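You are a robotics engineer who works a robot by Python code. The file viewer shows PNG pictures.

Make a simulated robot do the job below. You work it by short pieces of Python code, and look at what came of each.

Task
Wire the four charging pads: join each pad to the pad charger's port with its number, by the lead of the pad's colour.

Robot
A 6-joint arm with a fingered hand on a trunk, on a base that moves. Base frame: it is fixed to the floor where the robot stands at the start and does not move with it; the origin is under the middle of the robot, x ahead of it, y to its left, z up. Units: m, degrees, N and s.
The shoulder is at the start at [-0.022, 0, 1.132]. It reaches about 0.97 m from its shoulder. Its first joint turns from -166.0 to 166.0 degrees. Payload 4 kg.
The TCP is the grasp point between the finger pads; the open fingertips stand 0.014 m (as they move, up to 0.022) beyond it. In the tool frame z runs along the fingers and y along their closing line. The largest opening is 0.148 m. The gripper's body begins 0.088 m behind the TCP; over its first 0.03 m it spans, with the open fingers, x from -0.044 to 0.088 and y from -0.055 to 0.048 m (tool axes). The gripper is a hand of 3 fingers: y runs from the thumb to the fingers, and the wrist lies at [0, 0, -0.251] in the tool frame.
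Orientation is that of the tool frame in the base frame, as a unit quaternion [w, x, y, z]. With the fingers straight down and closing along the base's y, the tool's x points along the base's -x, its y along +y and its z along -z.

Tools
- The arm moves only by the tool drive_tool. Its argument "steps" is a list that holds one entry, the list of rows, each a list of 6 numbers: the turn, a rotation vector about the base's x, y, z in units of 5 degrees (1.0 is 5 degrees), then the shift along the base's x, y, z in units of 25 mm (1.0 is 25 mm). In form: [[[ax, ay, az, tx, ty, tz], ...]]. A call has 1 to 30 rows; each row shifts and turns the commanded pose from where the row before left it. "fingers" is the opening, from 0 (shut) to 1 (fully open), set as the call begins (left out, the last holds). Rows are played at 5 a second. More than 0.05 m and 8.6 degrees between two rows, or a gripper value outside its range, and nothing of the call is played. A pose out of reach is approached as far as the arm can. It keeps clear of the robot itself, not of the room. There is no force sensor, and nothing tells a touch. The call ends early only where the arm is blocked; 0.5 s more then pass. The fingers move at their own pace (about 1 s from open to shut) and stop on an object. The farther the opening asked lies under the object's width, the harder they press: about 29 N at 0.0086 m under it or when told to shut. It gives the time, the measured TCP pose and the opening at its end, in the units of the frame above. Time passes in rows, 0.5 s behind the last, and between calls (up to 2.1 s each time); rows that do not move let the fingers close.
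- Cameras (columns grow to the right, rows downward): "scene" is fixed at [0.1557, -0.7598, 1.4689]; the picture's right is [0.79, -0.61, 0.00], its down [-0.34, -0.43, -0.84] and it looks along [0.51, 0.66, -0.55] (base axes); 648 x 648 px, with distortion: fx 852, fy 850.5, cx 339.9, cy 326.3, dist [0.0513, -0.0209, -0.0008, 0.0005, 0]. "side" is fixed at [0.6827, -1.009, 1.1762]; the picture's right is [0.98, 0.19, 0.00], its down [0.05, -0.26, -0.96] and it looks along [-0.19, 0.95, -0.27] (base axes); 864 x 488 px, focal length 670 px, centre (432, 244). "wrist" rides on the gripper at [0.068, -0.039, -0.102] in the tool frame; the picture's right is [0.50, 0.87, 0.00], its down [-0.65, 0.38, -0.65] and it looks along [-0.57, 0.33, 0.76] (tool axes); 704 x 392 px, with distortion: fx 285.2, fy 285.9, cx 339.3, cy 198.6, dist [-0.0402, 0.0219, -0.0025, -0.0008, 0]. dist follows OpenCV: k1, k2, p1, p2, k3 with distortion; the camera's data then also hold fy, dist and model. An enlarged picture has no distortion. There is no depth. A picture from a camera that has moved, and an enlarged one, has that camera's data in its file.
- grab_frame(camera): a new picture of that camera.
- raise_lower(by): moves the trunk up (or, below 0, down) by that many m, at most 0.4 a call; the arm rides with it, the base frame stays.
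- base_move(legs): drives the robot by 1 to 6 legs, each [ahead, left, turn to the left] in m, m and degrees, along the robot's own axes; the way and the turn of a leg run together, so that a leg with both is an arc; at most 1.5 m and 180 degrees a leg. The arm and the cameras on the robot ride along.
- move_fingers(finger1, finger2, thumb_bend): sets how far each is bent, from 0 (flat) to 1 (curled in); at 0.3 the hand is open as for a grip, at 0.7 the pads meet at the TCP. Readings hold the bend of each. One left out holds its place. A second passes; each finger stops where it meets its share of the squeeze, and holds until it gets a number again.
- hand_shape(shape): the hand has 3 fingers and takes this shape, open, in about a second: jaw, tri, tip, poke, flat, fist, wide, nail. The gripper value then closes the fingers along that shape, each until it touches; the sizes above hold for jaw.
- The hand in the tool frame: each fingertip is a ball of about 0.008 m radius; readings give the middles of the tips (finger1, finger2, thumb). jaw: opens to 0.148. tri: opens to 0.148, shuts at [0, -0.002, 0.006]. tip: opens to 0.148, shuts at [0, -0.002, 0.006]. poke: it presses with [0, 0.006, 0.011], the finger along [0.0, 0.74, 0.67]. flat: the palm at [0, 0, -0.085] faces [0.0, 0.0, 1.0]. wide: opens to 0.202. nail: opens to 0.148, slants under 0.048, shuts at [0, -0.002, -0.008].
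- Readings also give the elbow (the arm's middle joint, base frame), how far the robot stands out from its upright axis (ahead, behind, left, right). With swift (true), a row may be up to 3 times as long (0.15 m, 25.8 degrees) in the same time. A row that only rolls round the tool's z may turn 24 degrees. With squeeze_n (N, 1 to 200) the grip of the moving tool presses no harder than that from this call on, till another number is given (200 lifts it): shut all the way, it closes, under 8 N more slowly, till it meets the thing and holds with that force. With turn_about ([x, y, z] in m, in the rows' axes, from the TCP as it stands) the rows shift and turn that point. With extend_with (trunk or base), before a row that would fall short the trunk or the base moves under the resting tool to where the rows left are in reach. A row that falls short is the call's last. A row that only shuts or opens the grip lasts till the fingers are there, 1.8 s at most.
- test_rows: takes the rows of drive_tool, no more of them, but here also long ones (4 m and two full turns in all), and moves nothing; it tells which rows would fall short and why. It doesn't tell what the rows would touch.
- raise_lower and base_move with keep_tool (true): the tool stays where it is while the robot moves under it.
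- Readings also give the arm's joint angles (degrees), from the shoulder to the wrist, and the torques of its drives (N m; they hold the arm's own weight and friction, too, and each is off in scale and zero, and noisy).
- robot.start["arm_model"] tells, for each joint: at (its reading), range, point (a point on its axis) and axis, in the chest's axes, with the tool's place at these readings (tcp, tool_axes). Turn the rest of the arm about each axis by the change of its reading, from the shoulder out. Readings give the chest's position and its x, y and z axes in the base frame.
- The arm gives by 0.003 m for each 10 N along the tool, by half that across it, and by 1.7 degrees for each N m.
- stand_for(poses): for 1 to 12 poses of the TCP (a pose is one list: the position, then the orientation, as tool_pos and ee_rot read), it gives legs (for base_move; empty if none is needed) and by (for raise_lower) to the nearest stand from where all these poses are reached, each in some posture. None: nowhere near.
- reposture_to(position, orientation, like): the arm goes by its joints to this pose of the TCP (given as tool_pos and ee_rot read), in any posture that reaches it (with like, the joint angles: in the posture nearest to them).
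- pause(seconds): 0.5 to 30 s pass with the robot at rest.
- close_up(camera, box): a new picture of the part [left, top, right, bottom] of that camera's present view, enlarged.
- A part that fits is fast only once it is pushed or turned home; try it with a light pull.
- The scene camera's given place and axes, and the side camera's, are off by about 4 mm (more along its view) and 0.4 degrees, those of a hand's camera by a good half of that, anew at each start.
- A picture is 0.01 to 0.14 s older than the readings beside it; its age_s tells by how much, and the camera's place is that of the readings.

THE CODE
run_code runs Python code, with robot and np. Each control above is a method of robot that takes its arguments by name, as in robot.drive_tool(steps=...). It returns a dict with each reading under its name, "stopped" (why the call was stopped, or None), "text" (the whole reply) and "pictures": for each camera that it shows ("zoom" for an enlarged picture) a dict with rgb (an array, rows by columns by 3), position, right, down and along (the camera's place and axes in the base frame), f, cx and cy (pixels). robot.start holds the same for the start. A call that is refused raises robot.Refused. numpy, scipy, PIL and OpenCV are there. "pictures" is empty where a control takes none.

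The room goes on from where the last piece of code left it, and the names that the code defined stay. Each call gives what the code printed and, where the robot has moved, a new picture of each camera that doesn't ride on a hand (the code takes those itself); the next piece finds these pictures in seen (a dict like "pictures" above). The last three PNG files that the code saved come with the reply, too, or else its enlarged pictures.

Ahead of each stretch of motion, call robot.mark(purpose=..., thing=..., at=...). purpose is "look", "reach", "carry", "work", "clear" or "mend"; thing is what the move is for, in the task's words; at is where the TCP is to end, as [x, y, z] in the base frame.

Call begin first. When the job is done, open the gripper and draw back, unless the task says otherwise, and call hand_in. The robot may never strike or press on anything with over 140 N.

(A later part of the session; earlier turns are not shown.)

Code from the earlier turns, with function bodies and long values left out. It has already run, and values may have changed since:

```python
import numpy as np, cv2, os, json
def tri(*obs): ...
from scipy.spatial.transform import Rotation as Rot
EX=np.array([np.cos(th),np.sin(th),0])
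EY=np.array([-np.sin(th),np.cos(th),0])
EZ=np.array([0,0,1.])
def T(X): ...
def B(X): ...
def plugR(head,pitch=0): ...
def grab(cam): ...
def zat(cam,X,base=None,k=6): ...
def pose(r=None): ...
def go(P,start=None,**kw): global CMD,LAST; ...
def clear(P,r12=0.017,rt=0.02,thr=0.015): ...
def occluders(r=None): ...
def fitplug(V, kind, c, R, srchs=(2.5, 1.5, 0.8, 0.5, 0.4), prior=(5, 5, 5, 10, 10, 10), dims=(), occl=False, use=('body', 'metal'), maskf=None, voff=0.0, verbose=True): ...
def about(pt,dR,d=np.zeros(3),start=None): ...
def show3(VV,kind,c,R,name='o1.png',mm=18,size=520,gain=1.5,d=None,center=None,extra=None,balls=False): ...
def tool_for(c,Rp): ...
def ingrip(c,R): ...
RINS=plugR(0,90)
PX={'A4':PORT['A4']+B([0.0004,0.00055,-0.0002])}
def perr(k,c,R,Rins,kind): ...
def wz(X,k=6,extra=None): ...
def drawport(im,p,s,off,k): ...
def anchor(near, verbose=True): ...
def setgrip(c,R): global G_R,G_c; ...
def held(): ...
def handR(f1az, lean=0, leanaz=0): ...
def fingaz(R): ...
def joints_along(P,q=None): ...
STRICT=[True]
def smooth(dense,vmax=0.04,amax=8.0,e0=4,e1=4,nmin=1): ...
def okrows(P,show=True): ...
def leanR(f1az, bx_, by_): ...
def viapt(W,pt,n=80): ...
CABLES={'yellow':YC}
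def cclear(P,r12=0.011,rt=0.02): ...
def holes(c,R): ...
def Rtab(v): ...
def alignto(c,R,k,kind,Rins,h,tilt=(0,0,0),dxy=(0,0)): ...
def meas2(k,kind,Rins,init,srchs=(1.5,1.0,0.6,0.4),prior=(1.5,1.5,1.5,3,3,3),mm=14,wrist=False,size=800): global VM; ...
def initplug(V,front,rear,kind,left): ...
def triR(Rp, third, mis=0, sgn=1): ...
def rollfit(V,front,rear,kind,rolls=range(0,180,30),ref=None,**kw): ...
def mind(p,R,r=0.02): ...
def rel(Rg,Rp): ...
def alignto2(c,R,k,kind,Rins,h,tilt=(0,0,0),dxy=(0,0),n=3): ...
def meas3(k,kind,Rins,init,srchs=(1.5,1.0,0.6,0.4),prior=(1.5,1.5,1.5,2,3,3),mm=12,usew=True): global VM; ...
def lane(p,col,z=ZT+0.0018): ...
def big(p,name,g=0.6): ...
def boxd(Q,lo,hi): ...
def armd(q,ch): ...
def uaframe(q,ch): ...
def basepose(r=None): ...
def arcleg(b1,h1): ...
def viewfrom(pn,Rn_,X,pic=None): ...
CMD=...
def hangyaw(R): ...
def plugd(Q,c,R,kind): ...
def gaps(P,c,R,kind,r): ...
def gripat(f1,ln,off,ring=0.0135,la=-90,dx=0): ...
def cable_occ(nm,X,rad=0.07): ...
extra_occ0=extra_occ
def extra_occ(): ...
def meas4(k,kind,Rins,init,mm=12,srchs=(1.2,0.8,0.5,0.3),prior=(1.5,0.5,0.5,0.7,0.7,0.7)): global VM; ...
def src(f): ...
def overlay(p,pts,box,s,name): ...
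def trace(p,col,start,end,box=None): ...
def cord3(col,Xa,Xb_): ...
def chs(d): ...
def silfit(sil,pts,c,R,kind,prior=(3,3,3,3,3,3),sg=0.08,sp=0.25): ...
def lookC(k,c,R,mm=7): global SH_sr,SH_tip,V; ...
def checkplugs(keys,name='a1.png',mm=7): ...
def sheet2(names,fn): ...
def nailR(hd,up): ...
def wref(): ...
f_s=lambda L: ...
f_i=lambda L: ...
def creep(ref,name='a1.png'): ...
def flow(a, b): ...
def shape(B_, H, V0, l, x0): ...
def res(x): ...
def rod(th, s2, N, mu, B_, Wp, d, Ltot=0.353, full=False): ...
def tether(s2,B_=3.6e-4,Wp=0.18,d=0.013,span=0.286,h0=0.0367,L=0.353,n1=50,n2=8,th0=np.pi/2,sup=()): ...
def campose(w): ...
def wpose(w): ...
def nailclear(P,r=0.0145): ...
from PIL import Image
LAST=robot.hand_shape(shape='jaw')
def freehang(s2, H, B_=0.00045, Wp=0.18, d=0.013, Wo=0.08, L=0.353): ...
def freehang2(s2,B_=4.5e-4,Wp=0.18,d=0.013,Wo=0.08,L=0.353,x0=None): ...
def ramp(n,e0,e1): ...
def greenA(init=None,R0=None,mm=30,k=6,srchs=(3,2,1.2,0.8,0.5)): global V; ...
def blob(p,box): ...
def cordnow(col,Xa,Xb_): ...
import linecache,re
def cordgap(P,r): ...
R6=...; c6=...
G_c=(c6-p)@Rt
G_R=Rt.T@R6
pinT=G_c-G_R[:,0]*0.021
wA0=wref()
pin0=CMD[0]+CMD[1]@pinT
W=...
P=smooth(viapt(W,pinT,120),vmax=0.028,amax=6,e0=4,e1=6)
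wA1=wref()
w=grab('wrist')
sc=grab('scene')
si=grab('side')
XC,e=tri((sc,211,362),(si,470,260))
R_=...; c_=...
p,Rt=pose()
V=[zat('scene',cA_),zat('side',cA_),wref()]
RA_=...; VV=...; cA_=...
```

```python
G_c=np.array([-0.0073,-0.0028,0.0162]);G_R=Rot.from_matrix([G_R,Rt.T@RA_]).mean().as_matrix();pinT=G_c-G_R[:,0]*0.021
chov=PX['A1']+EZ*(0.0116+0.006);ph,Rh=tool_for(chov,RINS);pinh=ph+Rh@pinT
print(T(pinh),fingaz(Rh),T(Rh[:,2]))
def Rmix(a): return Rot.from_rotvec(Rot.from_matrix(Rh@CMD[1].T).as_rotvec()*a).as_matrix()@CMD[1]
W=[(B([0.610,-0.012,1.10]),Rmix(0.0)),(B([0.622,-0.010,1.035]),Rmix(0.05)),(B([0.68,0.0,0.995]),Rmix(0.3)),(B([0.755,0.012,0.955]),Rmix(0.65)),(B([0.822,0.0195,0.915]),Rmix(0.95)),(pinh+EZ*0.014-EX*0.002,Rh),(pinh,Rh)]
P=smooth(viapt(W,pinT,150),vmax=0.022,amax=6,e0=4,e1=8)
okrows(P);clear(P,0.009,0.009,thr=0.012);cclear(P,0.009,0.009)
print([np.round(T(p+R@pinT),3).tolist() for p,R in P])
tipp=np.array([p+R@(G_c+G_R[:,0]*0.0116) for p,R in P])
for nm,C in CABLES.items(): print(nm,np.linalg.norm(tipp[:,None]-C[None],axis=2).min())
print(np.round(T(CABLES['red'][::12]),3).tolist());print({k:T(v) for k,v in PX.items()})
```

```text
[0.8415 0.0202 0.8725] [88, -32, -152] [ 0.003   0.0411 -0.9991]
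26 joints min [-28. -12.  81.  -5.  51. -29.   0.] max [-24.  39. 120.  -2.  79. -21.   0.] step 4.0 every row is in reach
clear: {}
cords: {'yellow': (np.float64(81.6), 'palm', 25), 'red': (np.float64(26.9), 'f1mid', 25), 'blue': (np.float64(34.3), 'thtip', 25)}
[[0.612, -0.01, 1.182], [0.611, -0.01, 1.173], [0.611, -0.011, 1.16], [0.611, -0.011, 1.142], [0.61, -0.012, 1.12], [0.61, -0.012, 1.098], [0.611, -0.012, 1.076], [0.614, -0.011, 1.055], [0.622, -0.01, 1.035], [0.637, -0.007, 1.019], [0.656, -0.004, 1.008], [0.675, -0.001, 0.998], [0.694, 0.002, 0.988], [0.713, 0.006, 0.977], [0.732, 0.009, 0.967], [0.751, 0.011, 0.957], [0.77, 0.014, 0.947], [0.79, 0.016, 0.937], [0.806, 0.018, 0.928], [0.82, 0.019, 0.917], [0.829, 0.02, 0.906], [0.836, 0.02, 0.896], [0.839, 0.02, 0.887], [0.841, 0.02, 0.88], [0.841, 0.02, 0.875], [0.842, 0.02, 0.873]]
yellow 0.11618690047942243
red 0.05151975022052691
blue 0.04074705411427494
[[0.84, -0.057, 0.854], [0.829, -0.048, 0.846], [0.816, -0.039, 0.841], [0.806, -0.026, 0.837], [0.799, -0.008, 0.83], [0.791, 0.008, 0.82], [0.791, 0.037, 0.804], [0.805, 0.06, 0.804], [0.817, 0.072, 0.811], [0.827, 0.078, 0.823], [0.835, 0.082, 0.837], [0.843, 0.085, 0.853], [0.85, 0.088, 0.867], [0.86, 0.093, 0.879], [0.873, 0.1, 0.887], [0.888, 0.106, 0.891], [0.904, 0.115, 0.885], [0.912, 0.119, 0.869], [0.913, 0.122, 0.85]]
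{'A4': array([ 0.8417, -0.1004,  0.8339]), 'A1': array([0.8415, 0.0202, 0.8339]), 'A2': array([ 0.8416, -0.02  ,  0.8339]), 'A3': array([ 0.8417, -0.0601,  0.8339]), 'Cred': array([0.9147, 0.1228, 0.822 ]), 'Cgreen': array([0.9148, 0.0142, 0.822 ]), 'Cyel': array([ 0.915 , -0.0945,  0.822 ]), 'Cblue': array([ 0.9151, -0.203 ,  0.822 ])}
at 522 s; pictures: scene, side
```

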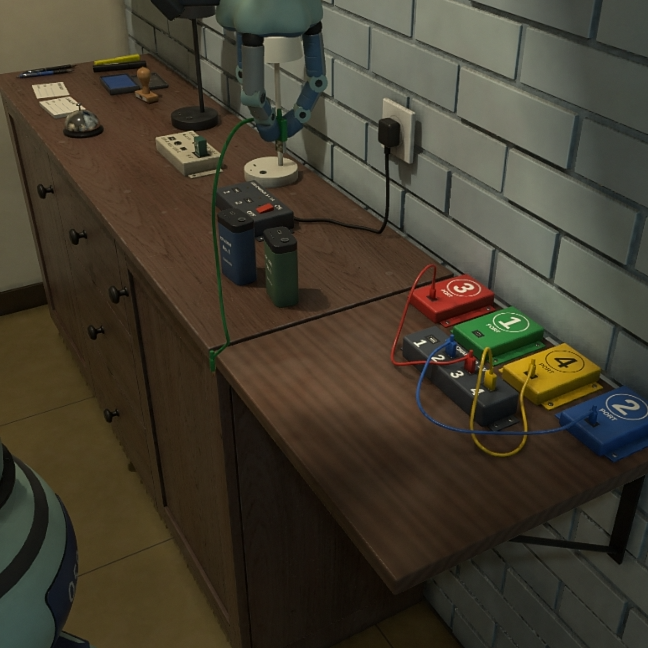

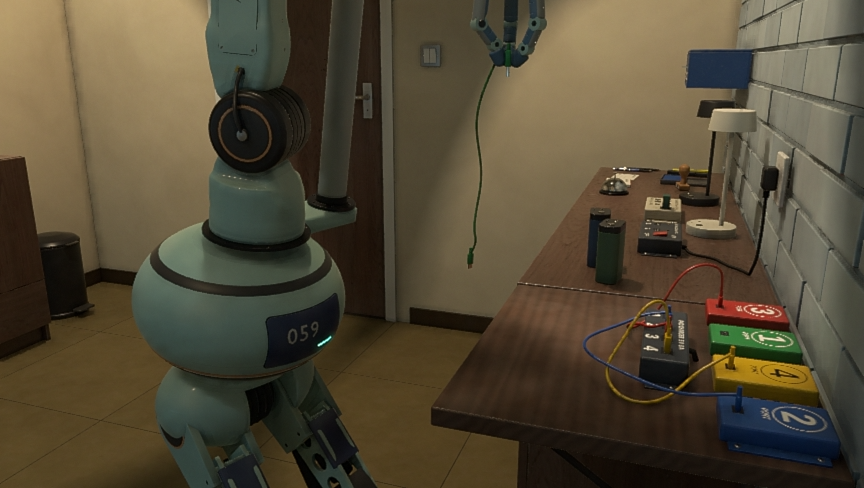

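```python
robot.mark(purpose='carry',thing='large plug of the green lead to port 1',at=[float(x) for x in P[-1][0]])
go(P)
STRICT[0]=True
c,R,e,a=meas3('A1','A',RINS,held(),srchs=(2.5,1.5,1.0,0.6,0.4),prior=(2.5,2.5,2.5,2,3,3),mm=16)
```

```text
t 527.3 T [0.8401 0.0249 0.8678] err mm [-0.4 -2.3 -0.2] deg [ 0.2 -0.1  0.3] w 0.0053 [0.72, 0.7, 0.69] [[0.0033, 0.0023, 0.0031], [-0.0069, 0.0054, 0.0035], [-0.0003, -0.0079, 0.0048]] [-23.7, 38.7, 0.0, 81.2, -1.7, 50.8, -22.0]
fit [0.842  0.0178 0.8524] fwd [-0.009  0.043 -0.999] left [-0.027  0.999  0.043] n [116, 29, 24] sd [0.04 0.03 0.03 0.22 0.09 0.14] {} voff [-0. -0.  0. -0.]
balls in plug frame (fwd,left,up) mm [[-11.9, 11.8, -1.2], [-11.6, 4.1, 6.2], [-10.1, 4.0, -8.6]] tool z in plug [1.    0.001 0.014] tool x [ 0.005  0.892 -0.452]
tip minus port mm [ 0.35 -1.87  6.92] turn off deg [2.5 0.5 1.6]
at 527 s; pictures: scene, side, a1.png, a2.png
```

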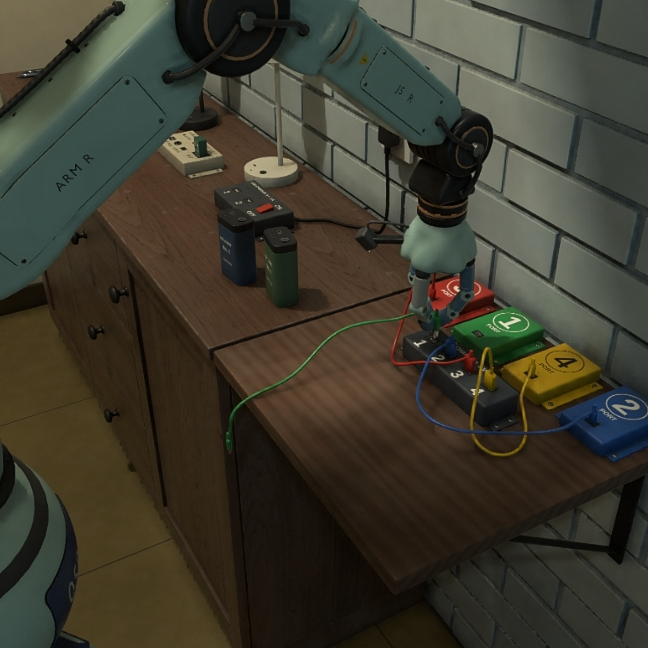

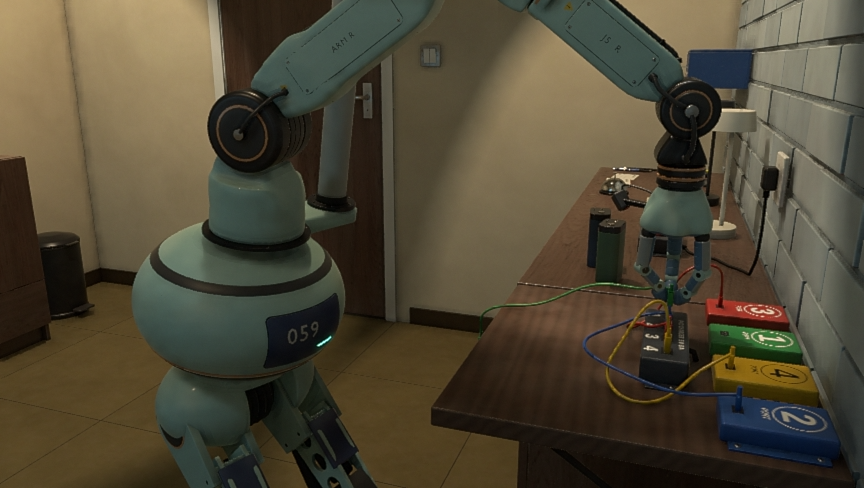

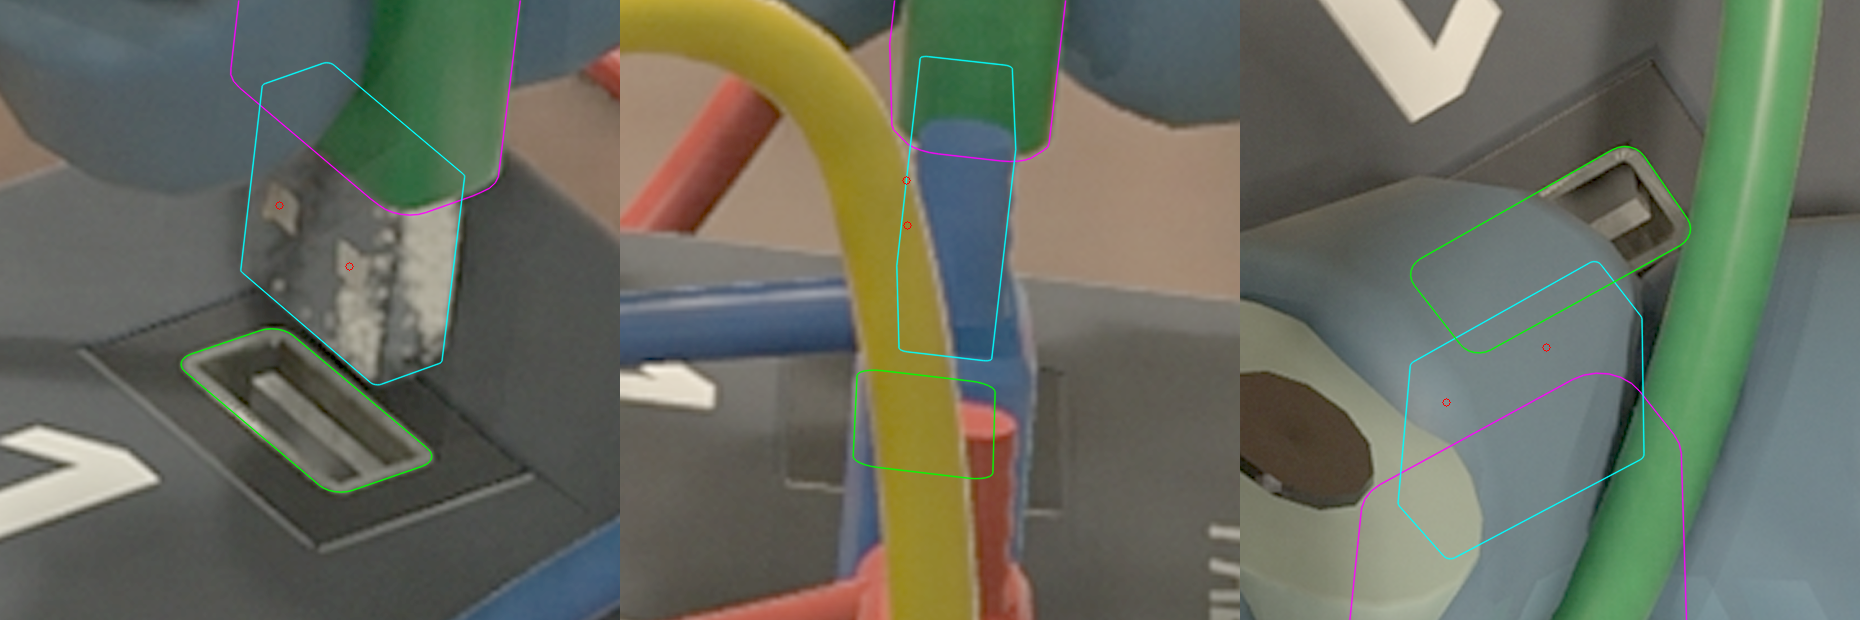

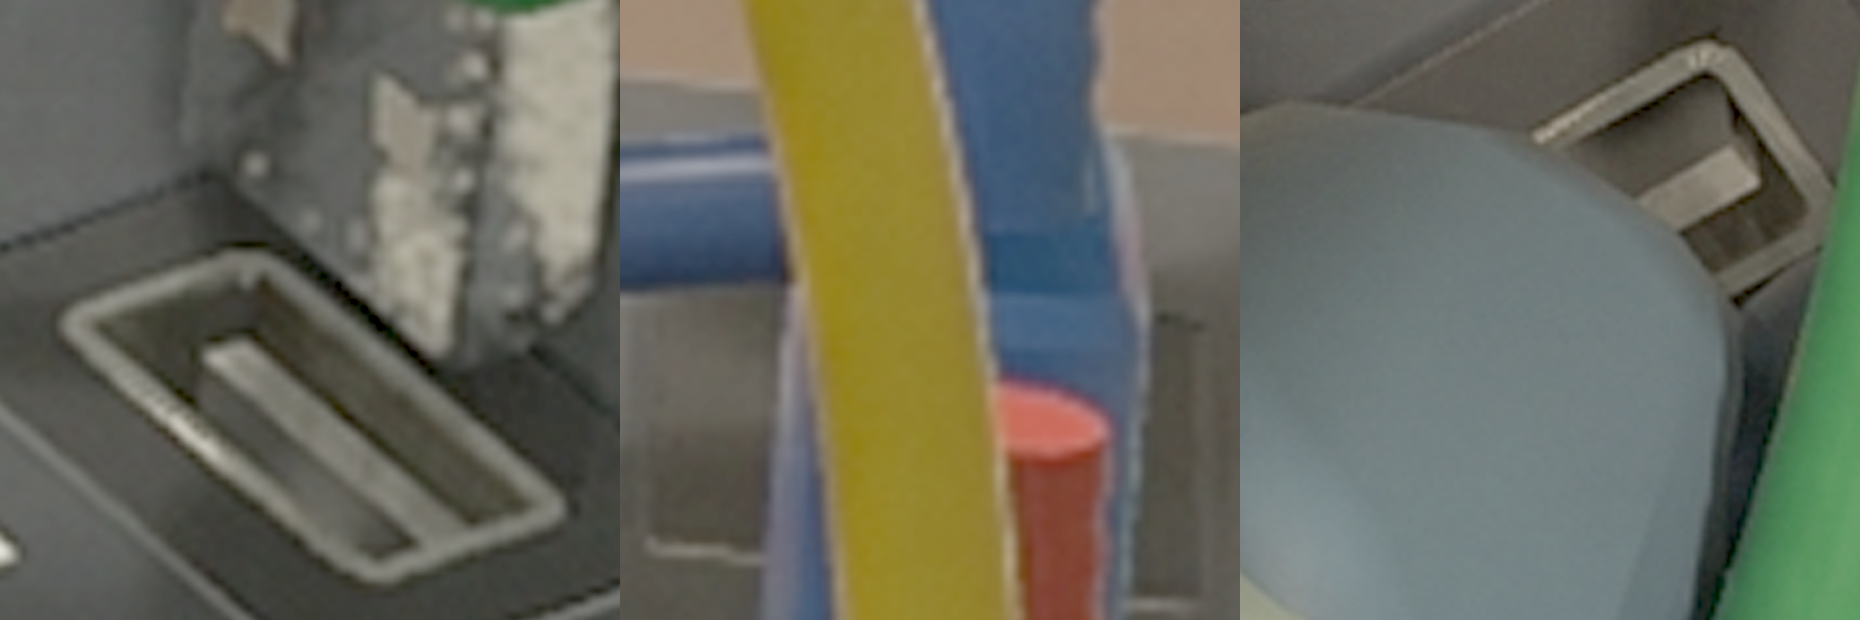

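```python
Xc=c-R[:,0]*0.010
V=[zat('scene',Xc),zat('side',Xc),wz(Xc,4,anchor(PX['A1'],verbose=True))]
show3(V,'A',c,R,mm=24,size=660,gain=2.2,name='a1.png',center=Xc)
show3(V[:2],None,c,R,mm=24,size=960,gain=2.4,name='a2.png',center=Xc)
print(src(extra_occ),src(extra_occ0))
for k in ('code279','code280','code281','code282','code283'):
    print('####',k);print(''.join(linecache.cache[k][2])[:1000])
```

```text
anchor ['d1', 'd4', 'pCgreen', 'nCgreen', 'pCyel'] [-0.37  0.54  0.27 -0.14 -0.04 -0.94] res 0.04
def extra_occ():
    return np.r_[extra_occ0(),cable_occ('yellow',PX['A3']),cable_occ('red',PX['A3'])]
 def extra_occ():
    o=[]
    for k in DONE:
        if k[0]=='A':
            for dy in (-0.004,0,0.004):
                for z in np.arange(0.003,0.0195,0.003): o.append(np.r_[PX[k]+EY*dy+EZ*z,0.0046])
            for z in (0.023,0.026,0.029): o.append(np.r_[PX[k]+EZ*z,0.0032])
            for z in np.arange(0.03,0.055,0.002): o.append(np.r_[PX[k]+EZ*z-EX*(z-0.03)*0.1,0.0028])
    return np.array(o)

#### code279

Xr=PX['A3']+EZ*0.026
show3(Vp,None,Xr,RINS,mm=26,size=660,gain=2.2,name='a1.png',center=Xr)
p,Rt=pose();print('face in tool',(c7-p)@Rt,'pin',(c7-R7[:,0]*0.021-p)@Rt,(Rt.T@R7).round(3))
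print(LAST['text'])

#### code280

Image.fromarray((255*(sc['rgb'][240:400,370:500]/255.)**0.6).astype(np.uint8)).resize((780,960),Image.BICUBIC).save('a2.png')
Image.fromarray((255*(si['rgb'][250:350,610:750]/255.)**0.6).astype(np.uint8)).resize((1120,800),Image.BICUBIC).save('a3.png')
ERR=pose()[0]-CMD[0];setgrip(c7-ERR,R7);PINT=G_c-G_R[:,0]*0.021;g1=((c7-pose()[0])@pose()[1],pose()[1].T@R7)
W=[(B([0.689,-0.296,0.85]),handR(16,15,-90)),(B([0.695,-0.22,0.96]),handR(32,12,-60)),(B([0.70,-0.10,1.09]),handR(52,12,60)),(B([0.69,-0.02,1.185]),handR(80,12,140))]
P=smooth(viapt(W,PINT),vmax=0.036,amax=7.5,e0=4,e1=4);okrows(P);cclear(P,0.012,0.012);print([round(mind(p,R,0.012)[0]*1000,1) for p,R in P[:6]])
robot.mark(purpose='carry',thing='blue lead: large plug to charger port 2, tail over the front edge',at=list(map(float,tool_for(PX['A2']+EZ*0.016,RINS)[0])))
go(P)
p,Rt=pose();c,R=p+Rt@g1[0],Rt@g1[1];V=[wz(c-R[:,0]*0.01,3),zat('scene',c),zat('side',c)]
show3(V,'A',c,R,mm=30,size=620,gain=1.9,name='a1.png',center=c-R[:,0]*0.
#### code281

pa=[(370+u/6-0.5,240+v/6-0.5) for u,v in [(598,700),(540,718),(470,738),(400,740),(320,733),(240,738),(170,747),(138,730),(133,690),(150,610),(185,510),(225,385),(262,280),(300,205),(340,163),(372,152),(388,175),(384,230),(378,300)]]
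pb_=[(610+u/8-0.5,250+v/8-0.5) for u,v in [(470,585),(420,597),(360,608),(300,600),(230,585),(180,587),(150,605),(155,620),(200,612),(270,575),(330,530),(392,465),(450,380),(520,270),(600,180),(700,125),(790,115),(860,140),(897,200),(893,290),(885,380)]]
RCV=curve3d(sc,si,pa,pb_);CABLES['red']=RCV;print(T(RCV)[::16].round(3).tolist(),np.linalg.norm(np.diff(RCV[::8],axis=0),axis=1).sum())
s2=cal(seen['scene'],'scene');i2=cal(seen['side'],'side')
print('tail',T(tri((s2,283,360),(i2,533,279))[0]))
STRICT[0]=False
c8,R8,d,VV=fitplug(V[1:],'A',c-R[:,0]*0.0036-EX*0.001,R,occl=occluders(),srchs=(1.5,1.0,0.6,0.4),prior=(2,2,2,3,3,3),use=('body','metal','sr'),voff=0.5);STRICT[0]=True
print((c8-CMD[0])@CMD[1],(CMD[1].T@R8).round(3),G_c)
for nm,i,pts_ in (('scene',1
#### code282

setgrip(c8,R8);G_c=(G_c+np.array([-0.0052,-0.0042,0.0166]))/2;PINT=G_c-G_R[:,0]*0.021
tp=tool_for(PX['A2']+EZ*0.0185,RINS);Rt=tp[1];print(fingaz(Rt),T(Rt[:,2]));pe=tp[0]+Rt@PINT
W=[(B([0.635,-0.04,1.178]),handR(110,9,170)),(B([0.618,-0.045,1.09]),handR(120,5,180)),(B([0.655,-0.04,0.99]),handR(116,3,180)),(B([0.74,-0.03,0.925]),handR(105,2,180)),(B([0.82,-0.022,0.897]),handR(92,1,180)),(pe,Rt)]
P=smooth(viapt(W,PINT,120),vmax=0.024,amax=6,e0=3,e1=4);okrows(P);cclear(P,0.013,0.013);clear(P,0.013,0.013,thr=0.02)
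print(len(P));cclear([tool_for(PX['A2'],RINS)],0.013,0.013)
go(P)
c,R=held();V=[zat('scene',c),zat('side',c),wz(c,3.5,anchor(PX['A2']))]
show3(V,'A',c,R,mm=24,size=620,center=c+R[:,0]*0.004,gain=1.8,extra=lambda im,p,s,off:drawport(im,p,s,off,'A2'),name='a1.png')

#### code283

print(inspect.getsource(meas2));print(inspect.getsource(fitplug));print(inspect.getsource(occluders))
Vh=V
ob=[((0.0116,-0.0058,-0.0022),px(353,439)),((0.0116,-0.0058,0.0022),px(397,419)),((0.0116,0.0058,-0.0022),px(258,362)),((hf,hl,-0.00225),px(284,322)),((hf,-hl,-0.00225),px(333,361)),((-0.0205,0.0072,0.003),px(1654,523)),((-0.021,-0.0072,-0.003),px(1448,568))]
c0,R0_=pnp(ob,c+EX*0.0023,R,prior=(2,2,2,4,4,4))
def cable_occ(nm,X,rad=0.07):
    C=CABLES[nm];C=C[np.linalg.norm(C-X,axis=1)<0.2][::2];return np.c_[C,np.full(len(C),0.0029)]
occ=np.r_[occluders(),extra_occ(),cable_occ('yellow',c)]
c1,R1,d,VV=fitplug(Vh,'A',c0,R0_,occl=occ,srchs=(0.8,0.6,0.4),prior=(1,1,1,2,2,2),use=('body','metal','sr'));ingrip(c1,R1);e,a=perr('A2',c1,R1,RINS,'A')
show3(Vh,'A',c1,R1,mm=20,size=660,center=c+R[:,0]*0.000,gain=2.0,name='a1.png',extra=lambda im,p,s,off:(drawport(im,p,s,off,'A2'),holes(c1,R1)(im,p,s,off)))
at 527 s; pictures: a1.png, a2.png
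```

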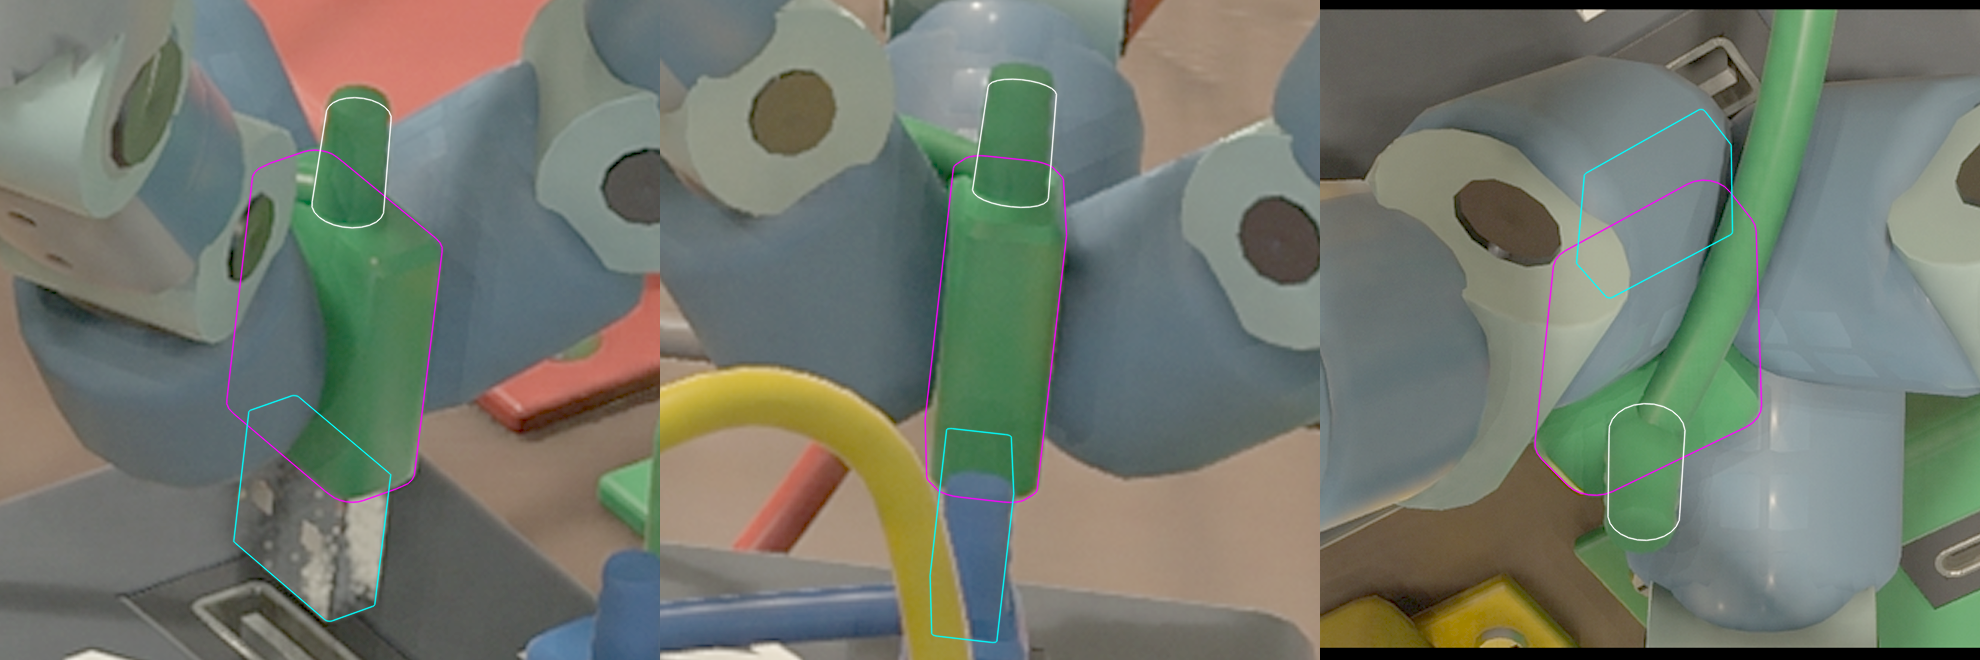

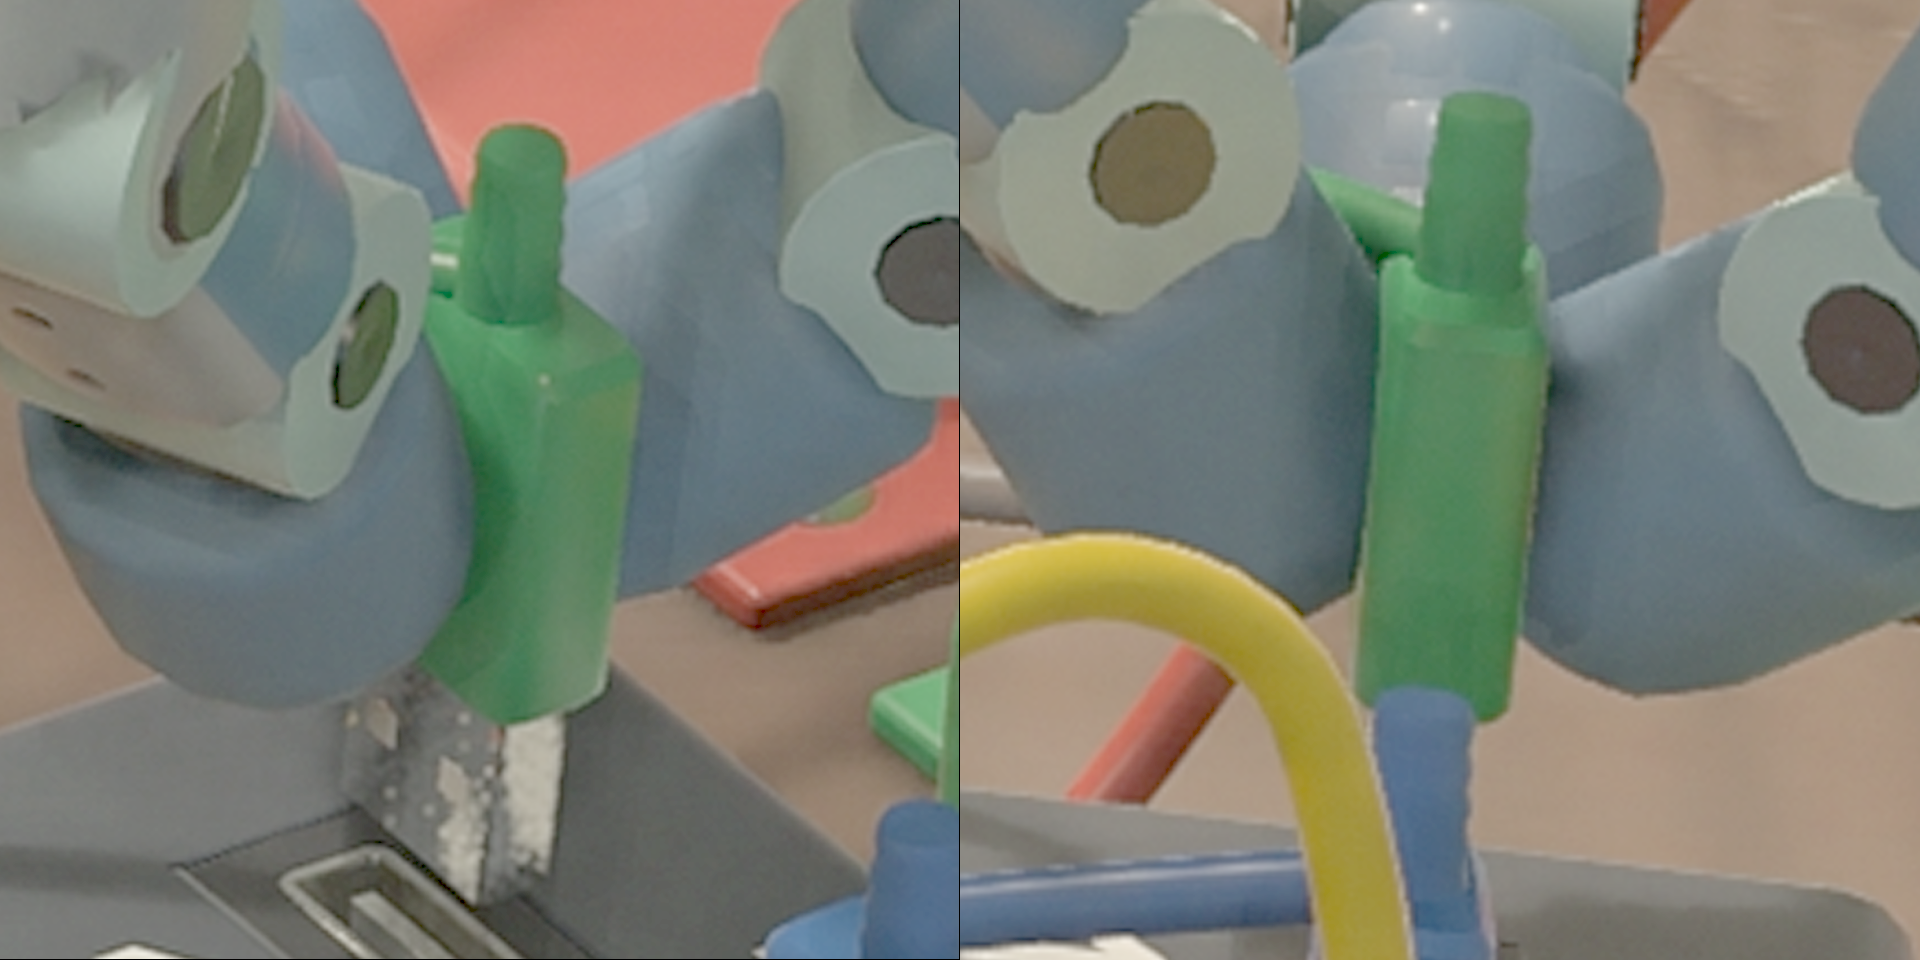

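```python
P,pred=alignto2(c,R,'A1','A',RINS,0.0013,tilt=(-2,0,0),n=3);okrows(P);cclear(P,0.009,0.009)
robot.mark(purpose='work',thing='large plug of the green lead into port 1',at=list(map(float,P[-1][0]-EZ*0.0129)))
go(P);tqf=np.array(LAST['joint torques'])
def measA(init,srchs=(1.2,0.8,0.5,0.3),prior=(1.5,1.0,1.0,1,1,1),k='A1'):
    global VM,SHt
    c,R=init;X=PX[k]+EZ*0.004;Xc=c-R[:,0]*0.008
    V=[zat('scene',Xc),zat('side',Xc),wz(Xc,4,anchor(PX[k],verbose=False))];VM=V
    occ=np.r_[occluders(),extra_occ0(),cable_occ('yellow',PX['A3'])]
    c1,R1,d,VV=fitplug(V,'A',c,R,occl=occ,srchs=srchs,prior=prior,use=('body','metal'),maskf=lambda X:X[2]>PX[k][2]+0.0008);ingrip(c1,R1);e,a=perr(k,c1,R1,RINS,'A')
    show3(V,'A',c1,R1,mm=22,size=640,center=Xc,gain=2.2,name='a1.png',extra=lambda im,p,s,off:(drawport(im,p,s,off,k),holes(c1,R1)(im,p,s,off)))
    show3([V[0],V[0],V[2]],'A',c1,R1,mm=9,size=640,center=X,gain=2.3,name='a3.png',extra=lambda im,p,s,off:(drawport(im,p,s,off,k),holes(c1,R1)(im,p,s,off)))
    show3([V[0],V[1],V[2]],None,c1,R1,mm=9,size=640,center=X,gain=2.3,name='a2.png')
    return c1,R1,e,a
c,R,e,a=measA(pred)
```

```text
3 joints min [-26.  39.  81.  -8.  51. -18.   0.] max [-25.  40.  81.  -5.  51. -13.   0.] step 3.0 every row is in reach
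cords: {'yellow': (np.float64(85.4), 'palm', 0), 'red': (np.float64(16.4), 'f1mid', 2), 'blue': (np.float64(35.6), 'thtip', 0)}
t 528.4 T [0.8404 0.0295 0.8612] err mm [ 0.2 -1.7 -0.4] deg [-0.14  0.34  0.2 ] w 0.0054 [0.72, 0.7, 0.69] [[0.0033, 0.0023, 0.0031], [-0.0073, 0.0073, 0.0046], [-0.0003, -0.0079, 0.0048]] [-26.1, 39.7, 0.0, 80.8, -8.0, 51.0, -14.2]
fit [0.842  0.0211 0.8466] fwd [ 0.002 -0.03  -1.   ] left [ 0.014  0.999 -0.03 ] n [121, 8, 39] sd [0.03 0.03 0.03 0.24 0.09 0.15] {} voff [-0. -0.  0. -0.]
balls in plug frame (fwd,left,up) mm [[-11.7, 11.9, -1.2], [-10.3, 4.8, 8.2], [-10.0, 4.0, -8.5]] tool z in plug [ 1.    -0.01   0.004] tool x [ 0.011  0.886 -0.463]
tip minus port mm [0.48 0.61 1.09] turn off deg [-1.7 -0.1 -0.8]
at 529 s; pictures: scene, side, a1.png, a3.png, a2.png
```

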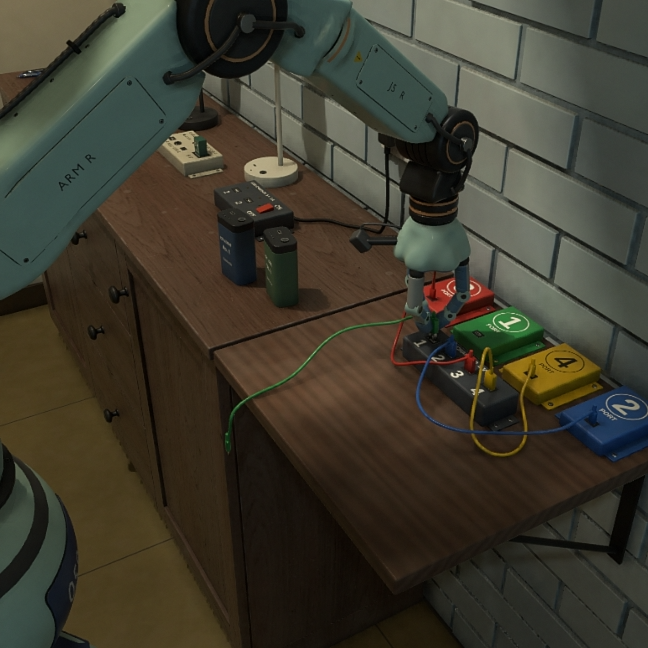

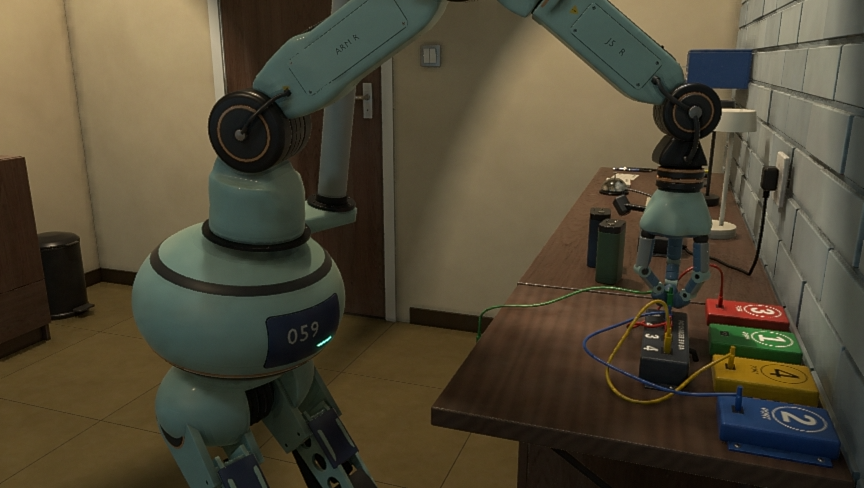

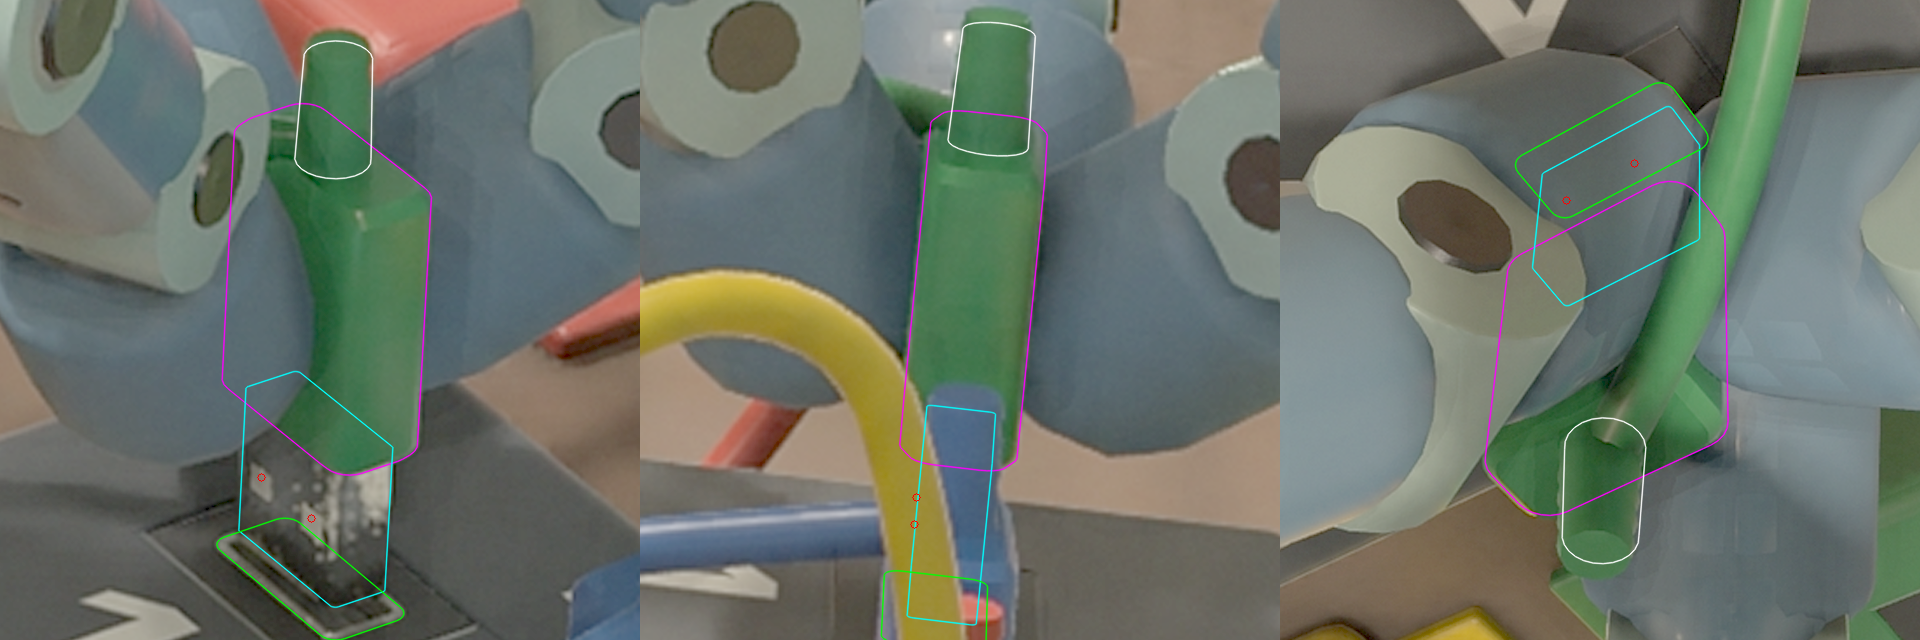

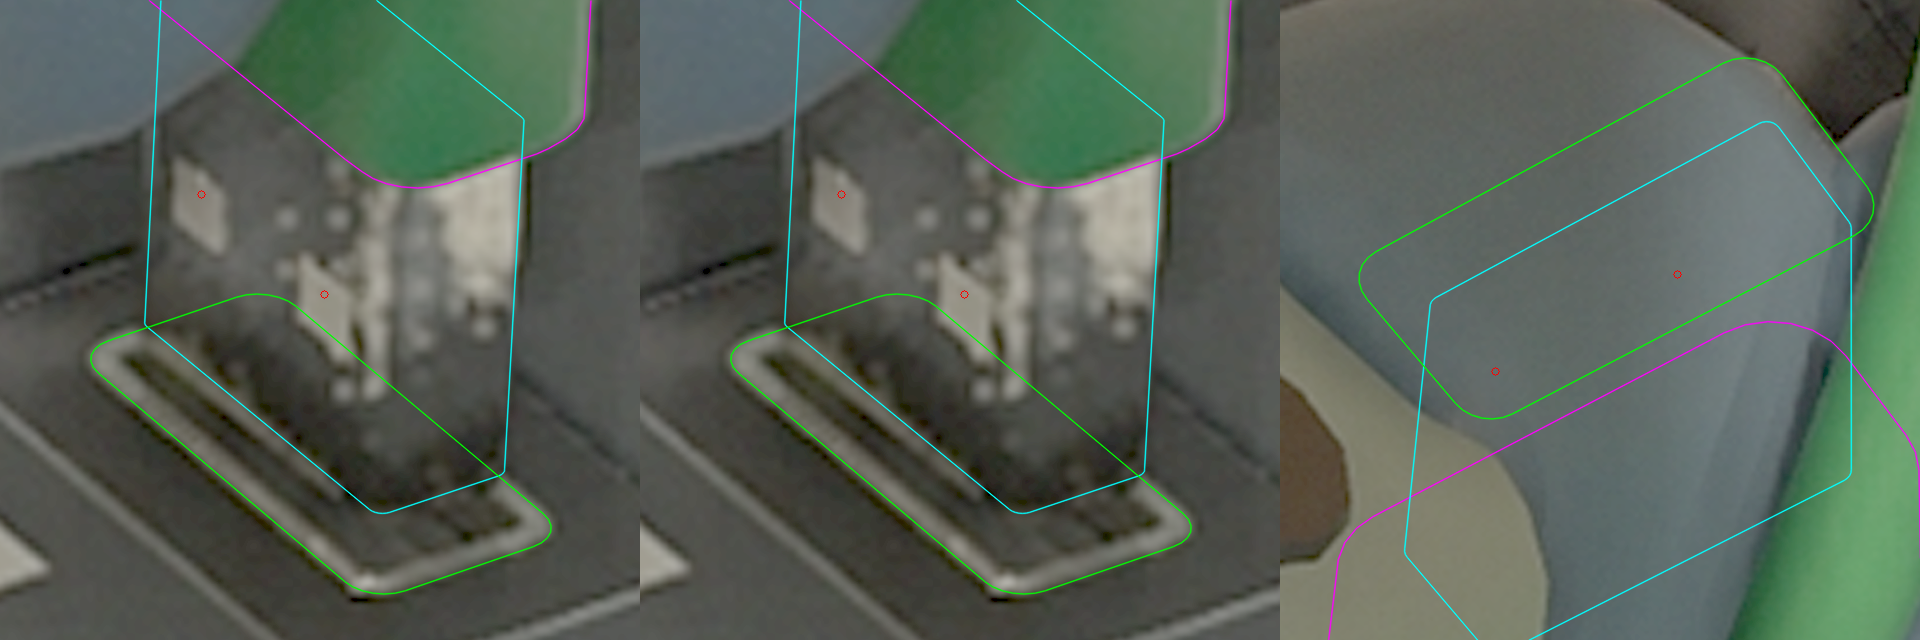

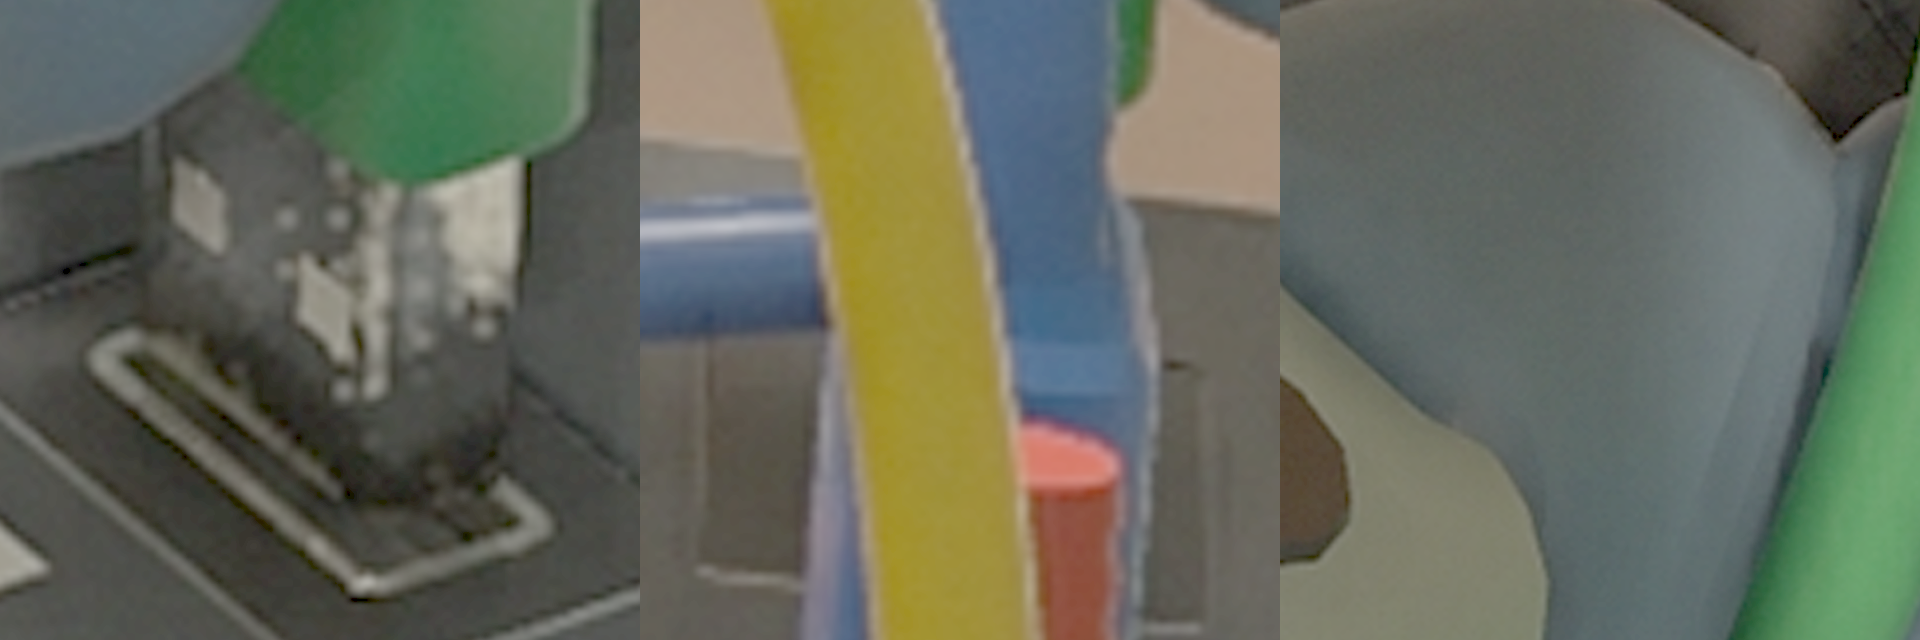

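```python
tip=c+R[:,0]*0.0116;dR=Rtab((0,0,0.6))
P=[about(tip,dR,B(np.array(d)/1000)) for d in ((-0.47,-0.58,-0.2),(-0.47,-0.58,-0.6))]
r=go(P);print(np.array(r['joint torques'])-tqf)
c,R,e,a=measA((c+B([-0.00047,-0.00058,-0.0006]),dR@R),srchs=(0.8,0.5,0.3))
```

```text
t 529.4 T [0.8401 0.0278 0.8606] err mm [ 0.5 -2.8 -0.4] deg [0.17 0.19 0.18] w 0.0054 [0.72, 0.7, 0.69] [[0.0033, 0.0023, 0.0031], [-0.0073, 0.0073, 0.0046], [-0.0003, -0.0079, 0.0048]] [-26.0, 39.6, 0.0, 81.0, -8.0, 50.9, -14.9]
[-0.38 -0.54  0.26  0.18 -0.02 -0.09  0.01]
fit [0.8416 0.0201 0.8465] fwd [-0.008 -0.046 -0.999] left [-0.005  0.999 -0.046] n [116, 1, 28] sd [0.03 0.05 0.04 0.27 0.12 0.18] {} voff [-0. -0. -0. -0.]
balls in plug frame (fwd,left,up) mm [[-11.3, 11.1, -1.0], [-9.9, 4.0, 8.3], [-9.4, 3.3, -8.4]] tool z in plug [1.    0.012 0.018] tool x [-0.002  0.89  -0.455]
tip minus port mm [-0.02 -0.61  1.03] turn off deg [-2.6  0.5  0.3]
at 530 s; pictures: scene, side, a1.png, a3.png, a2.png
```

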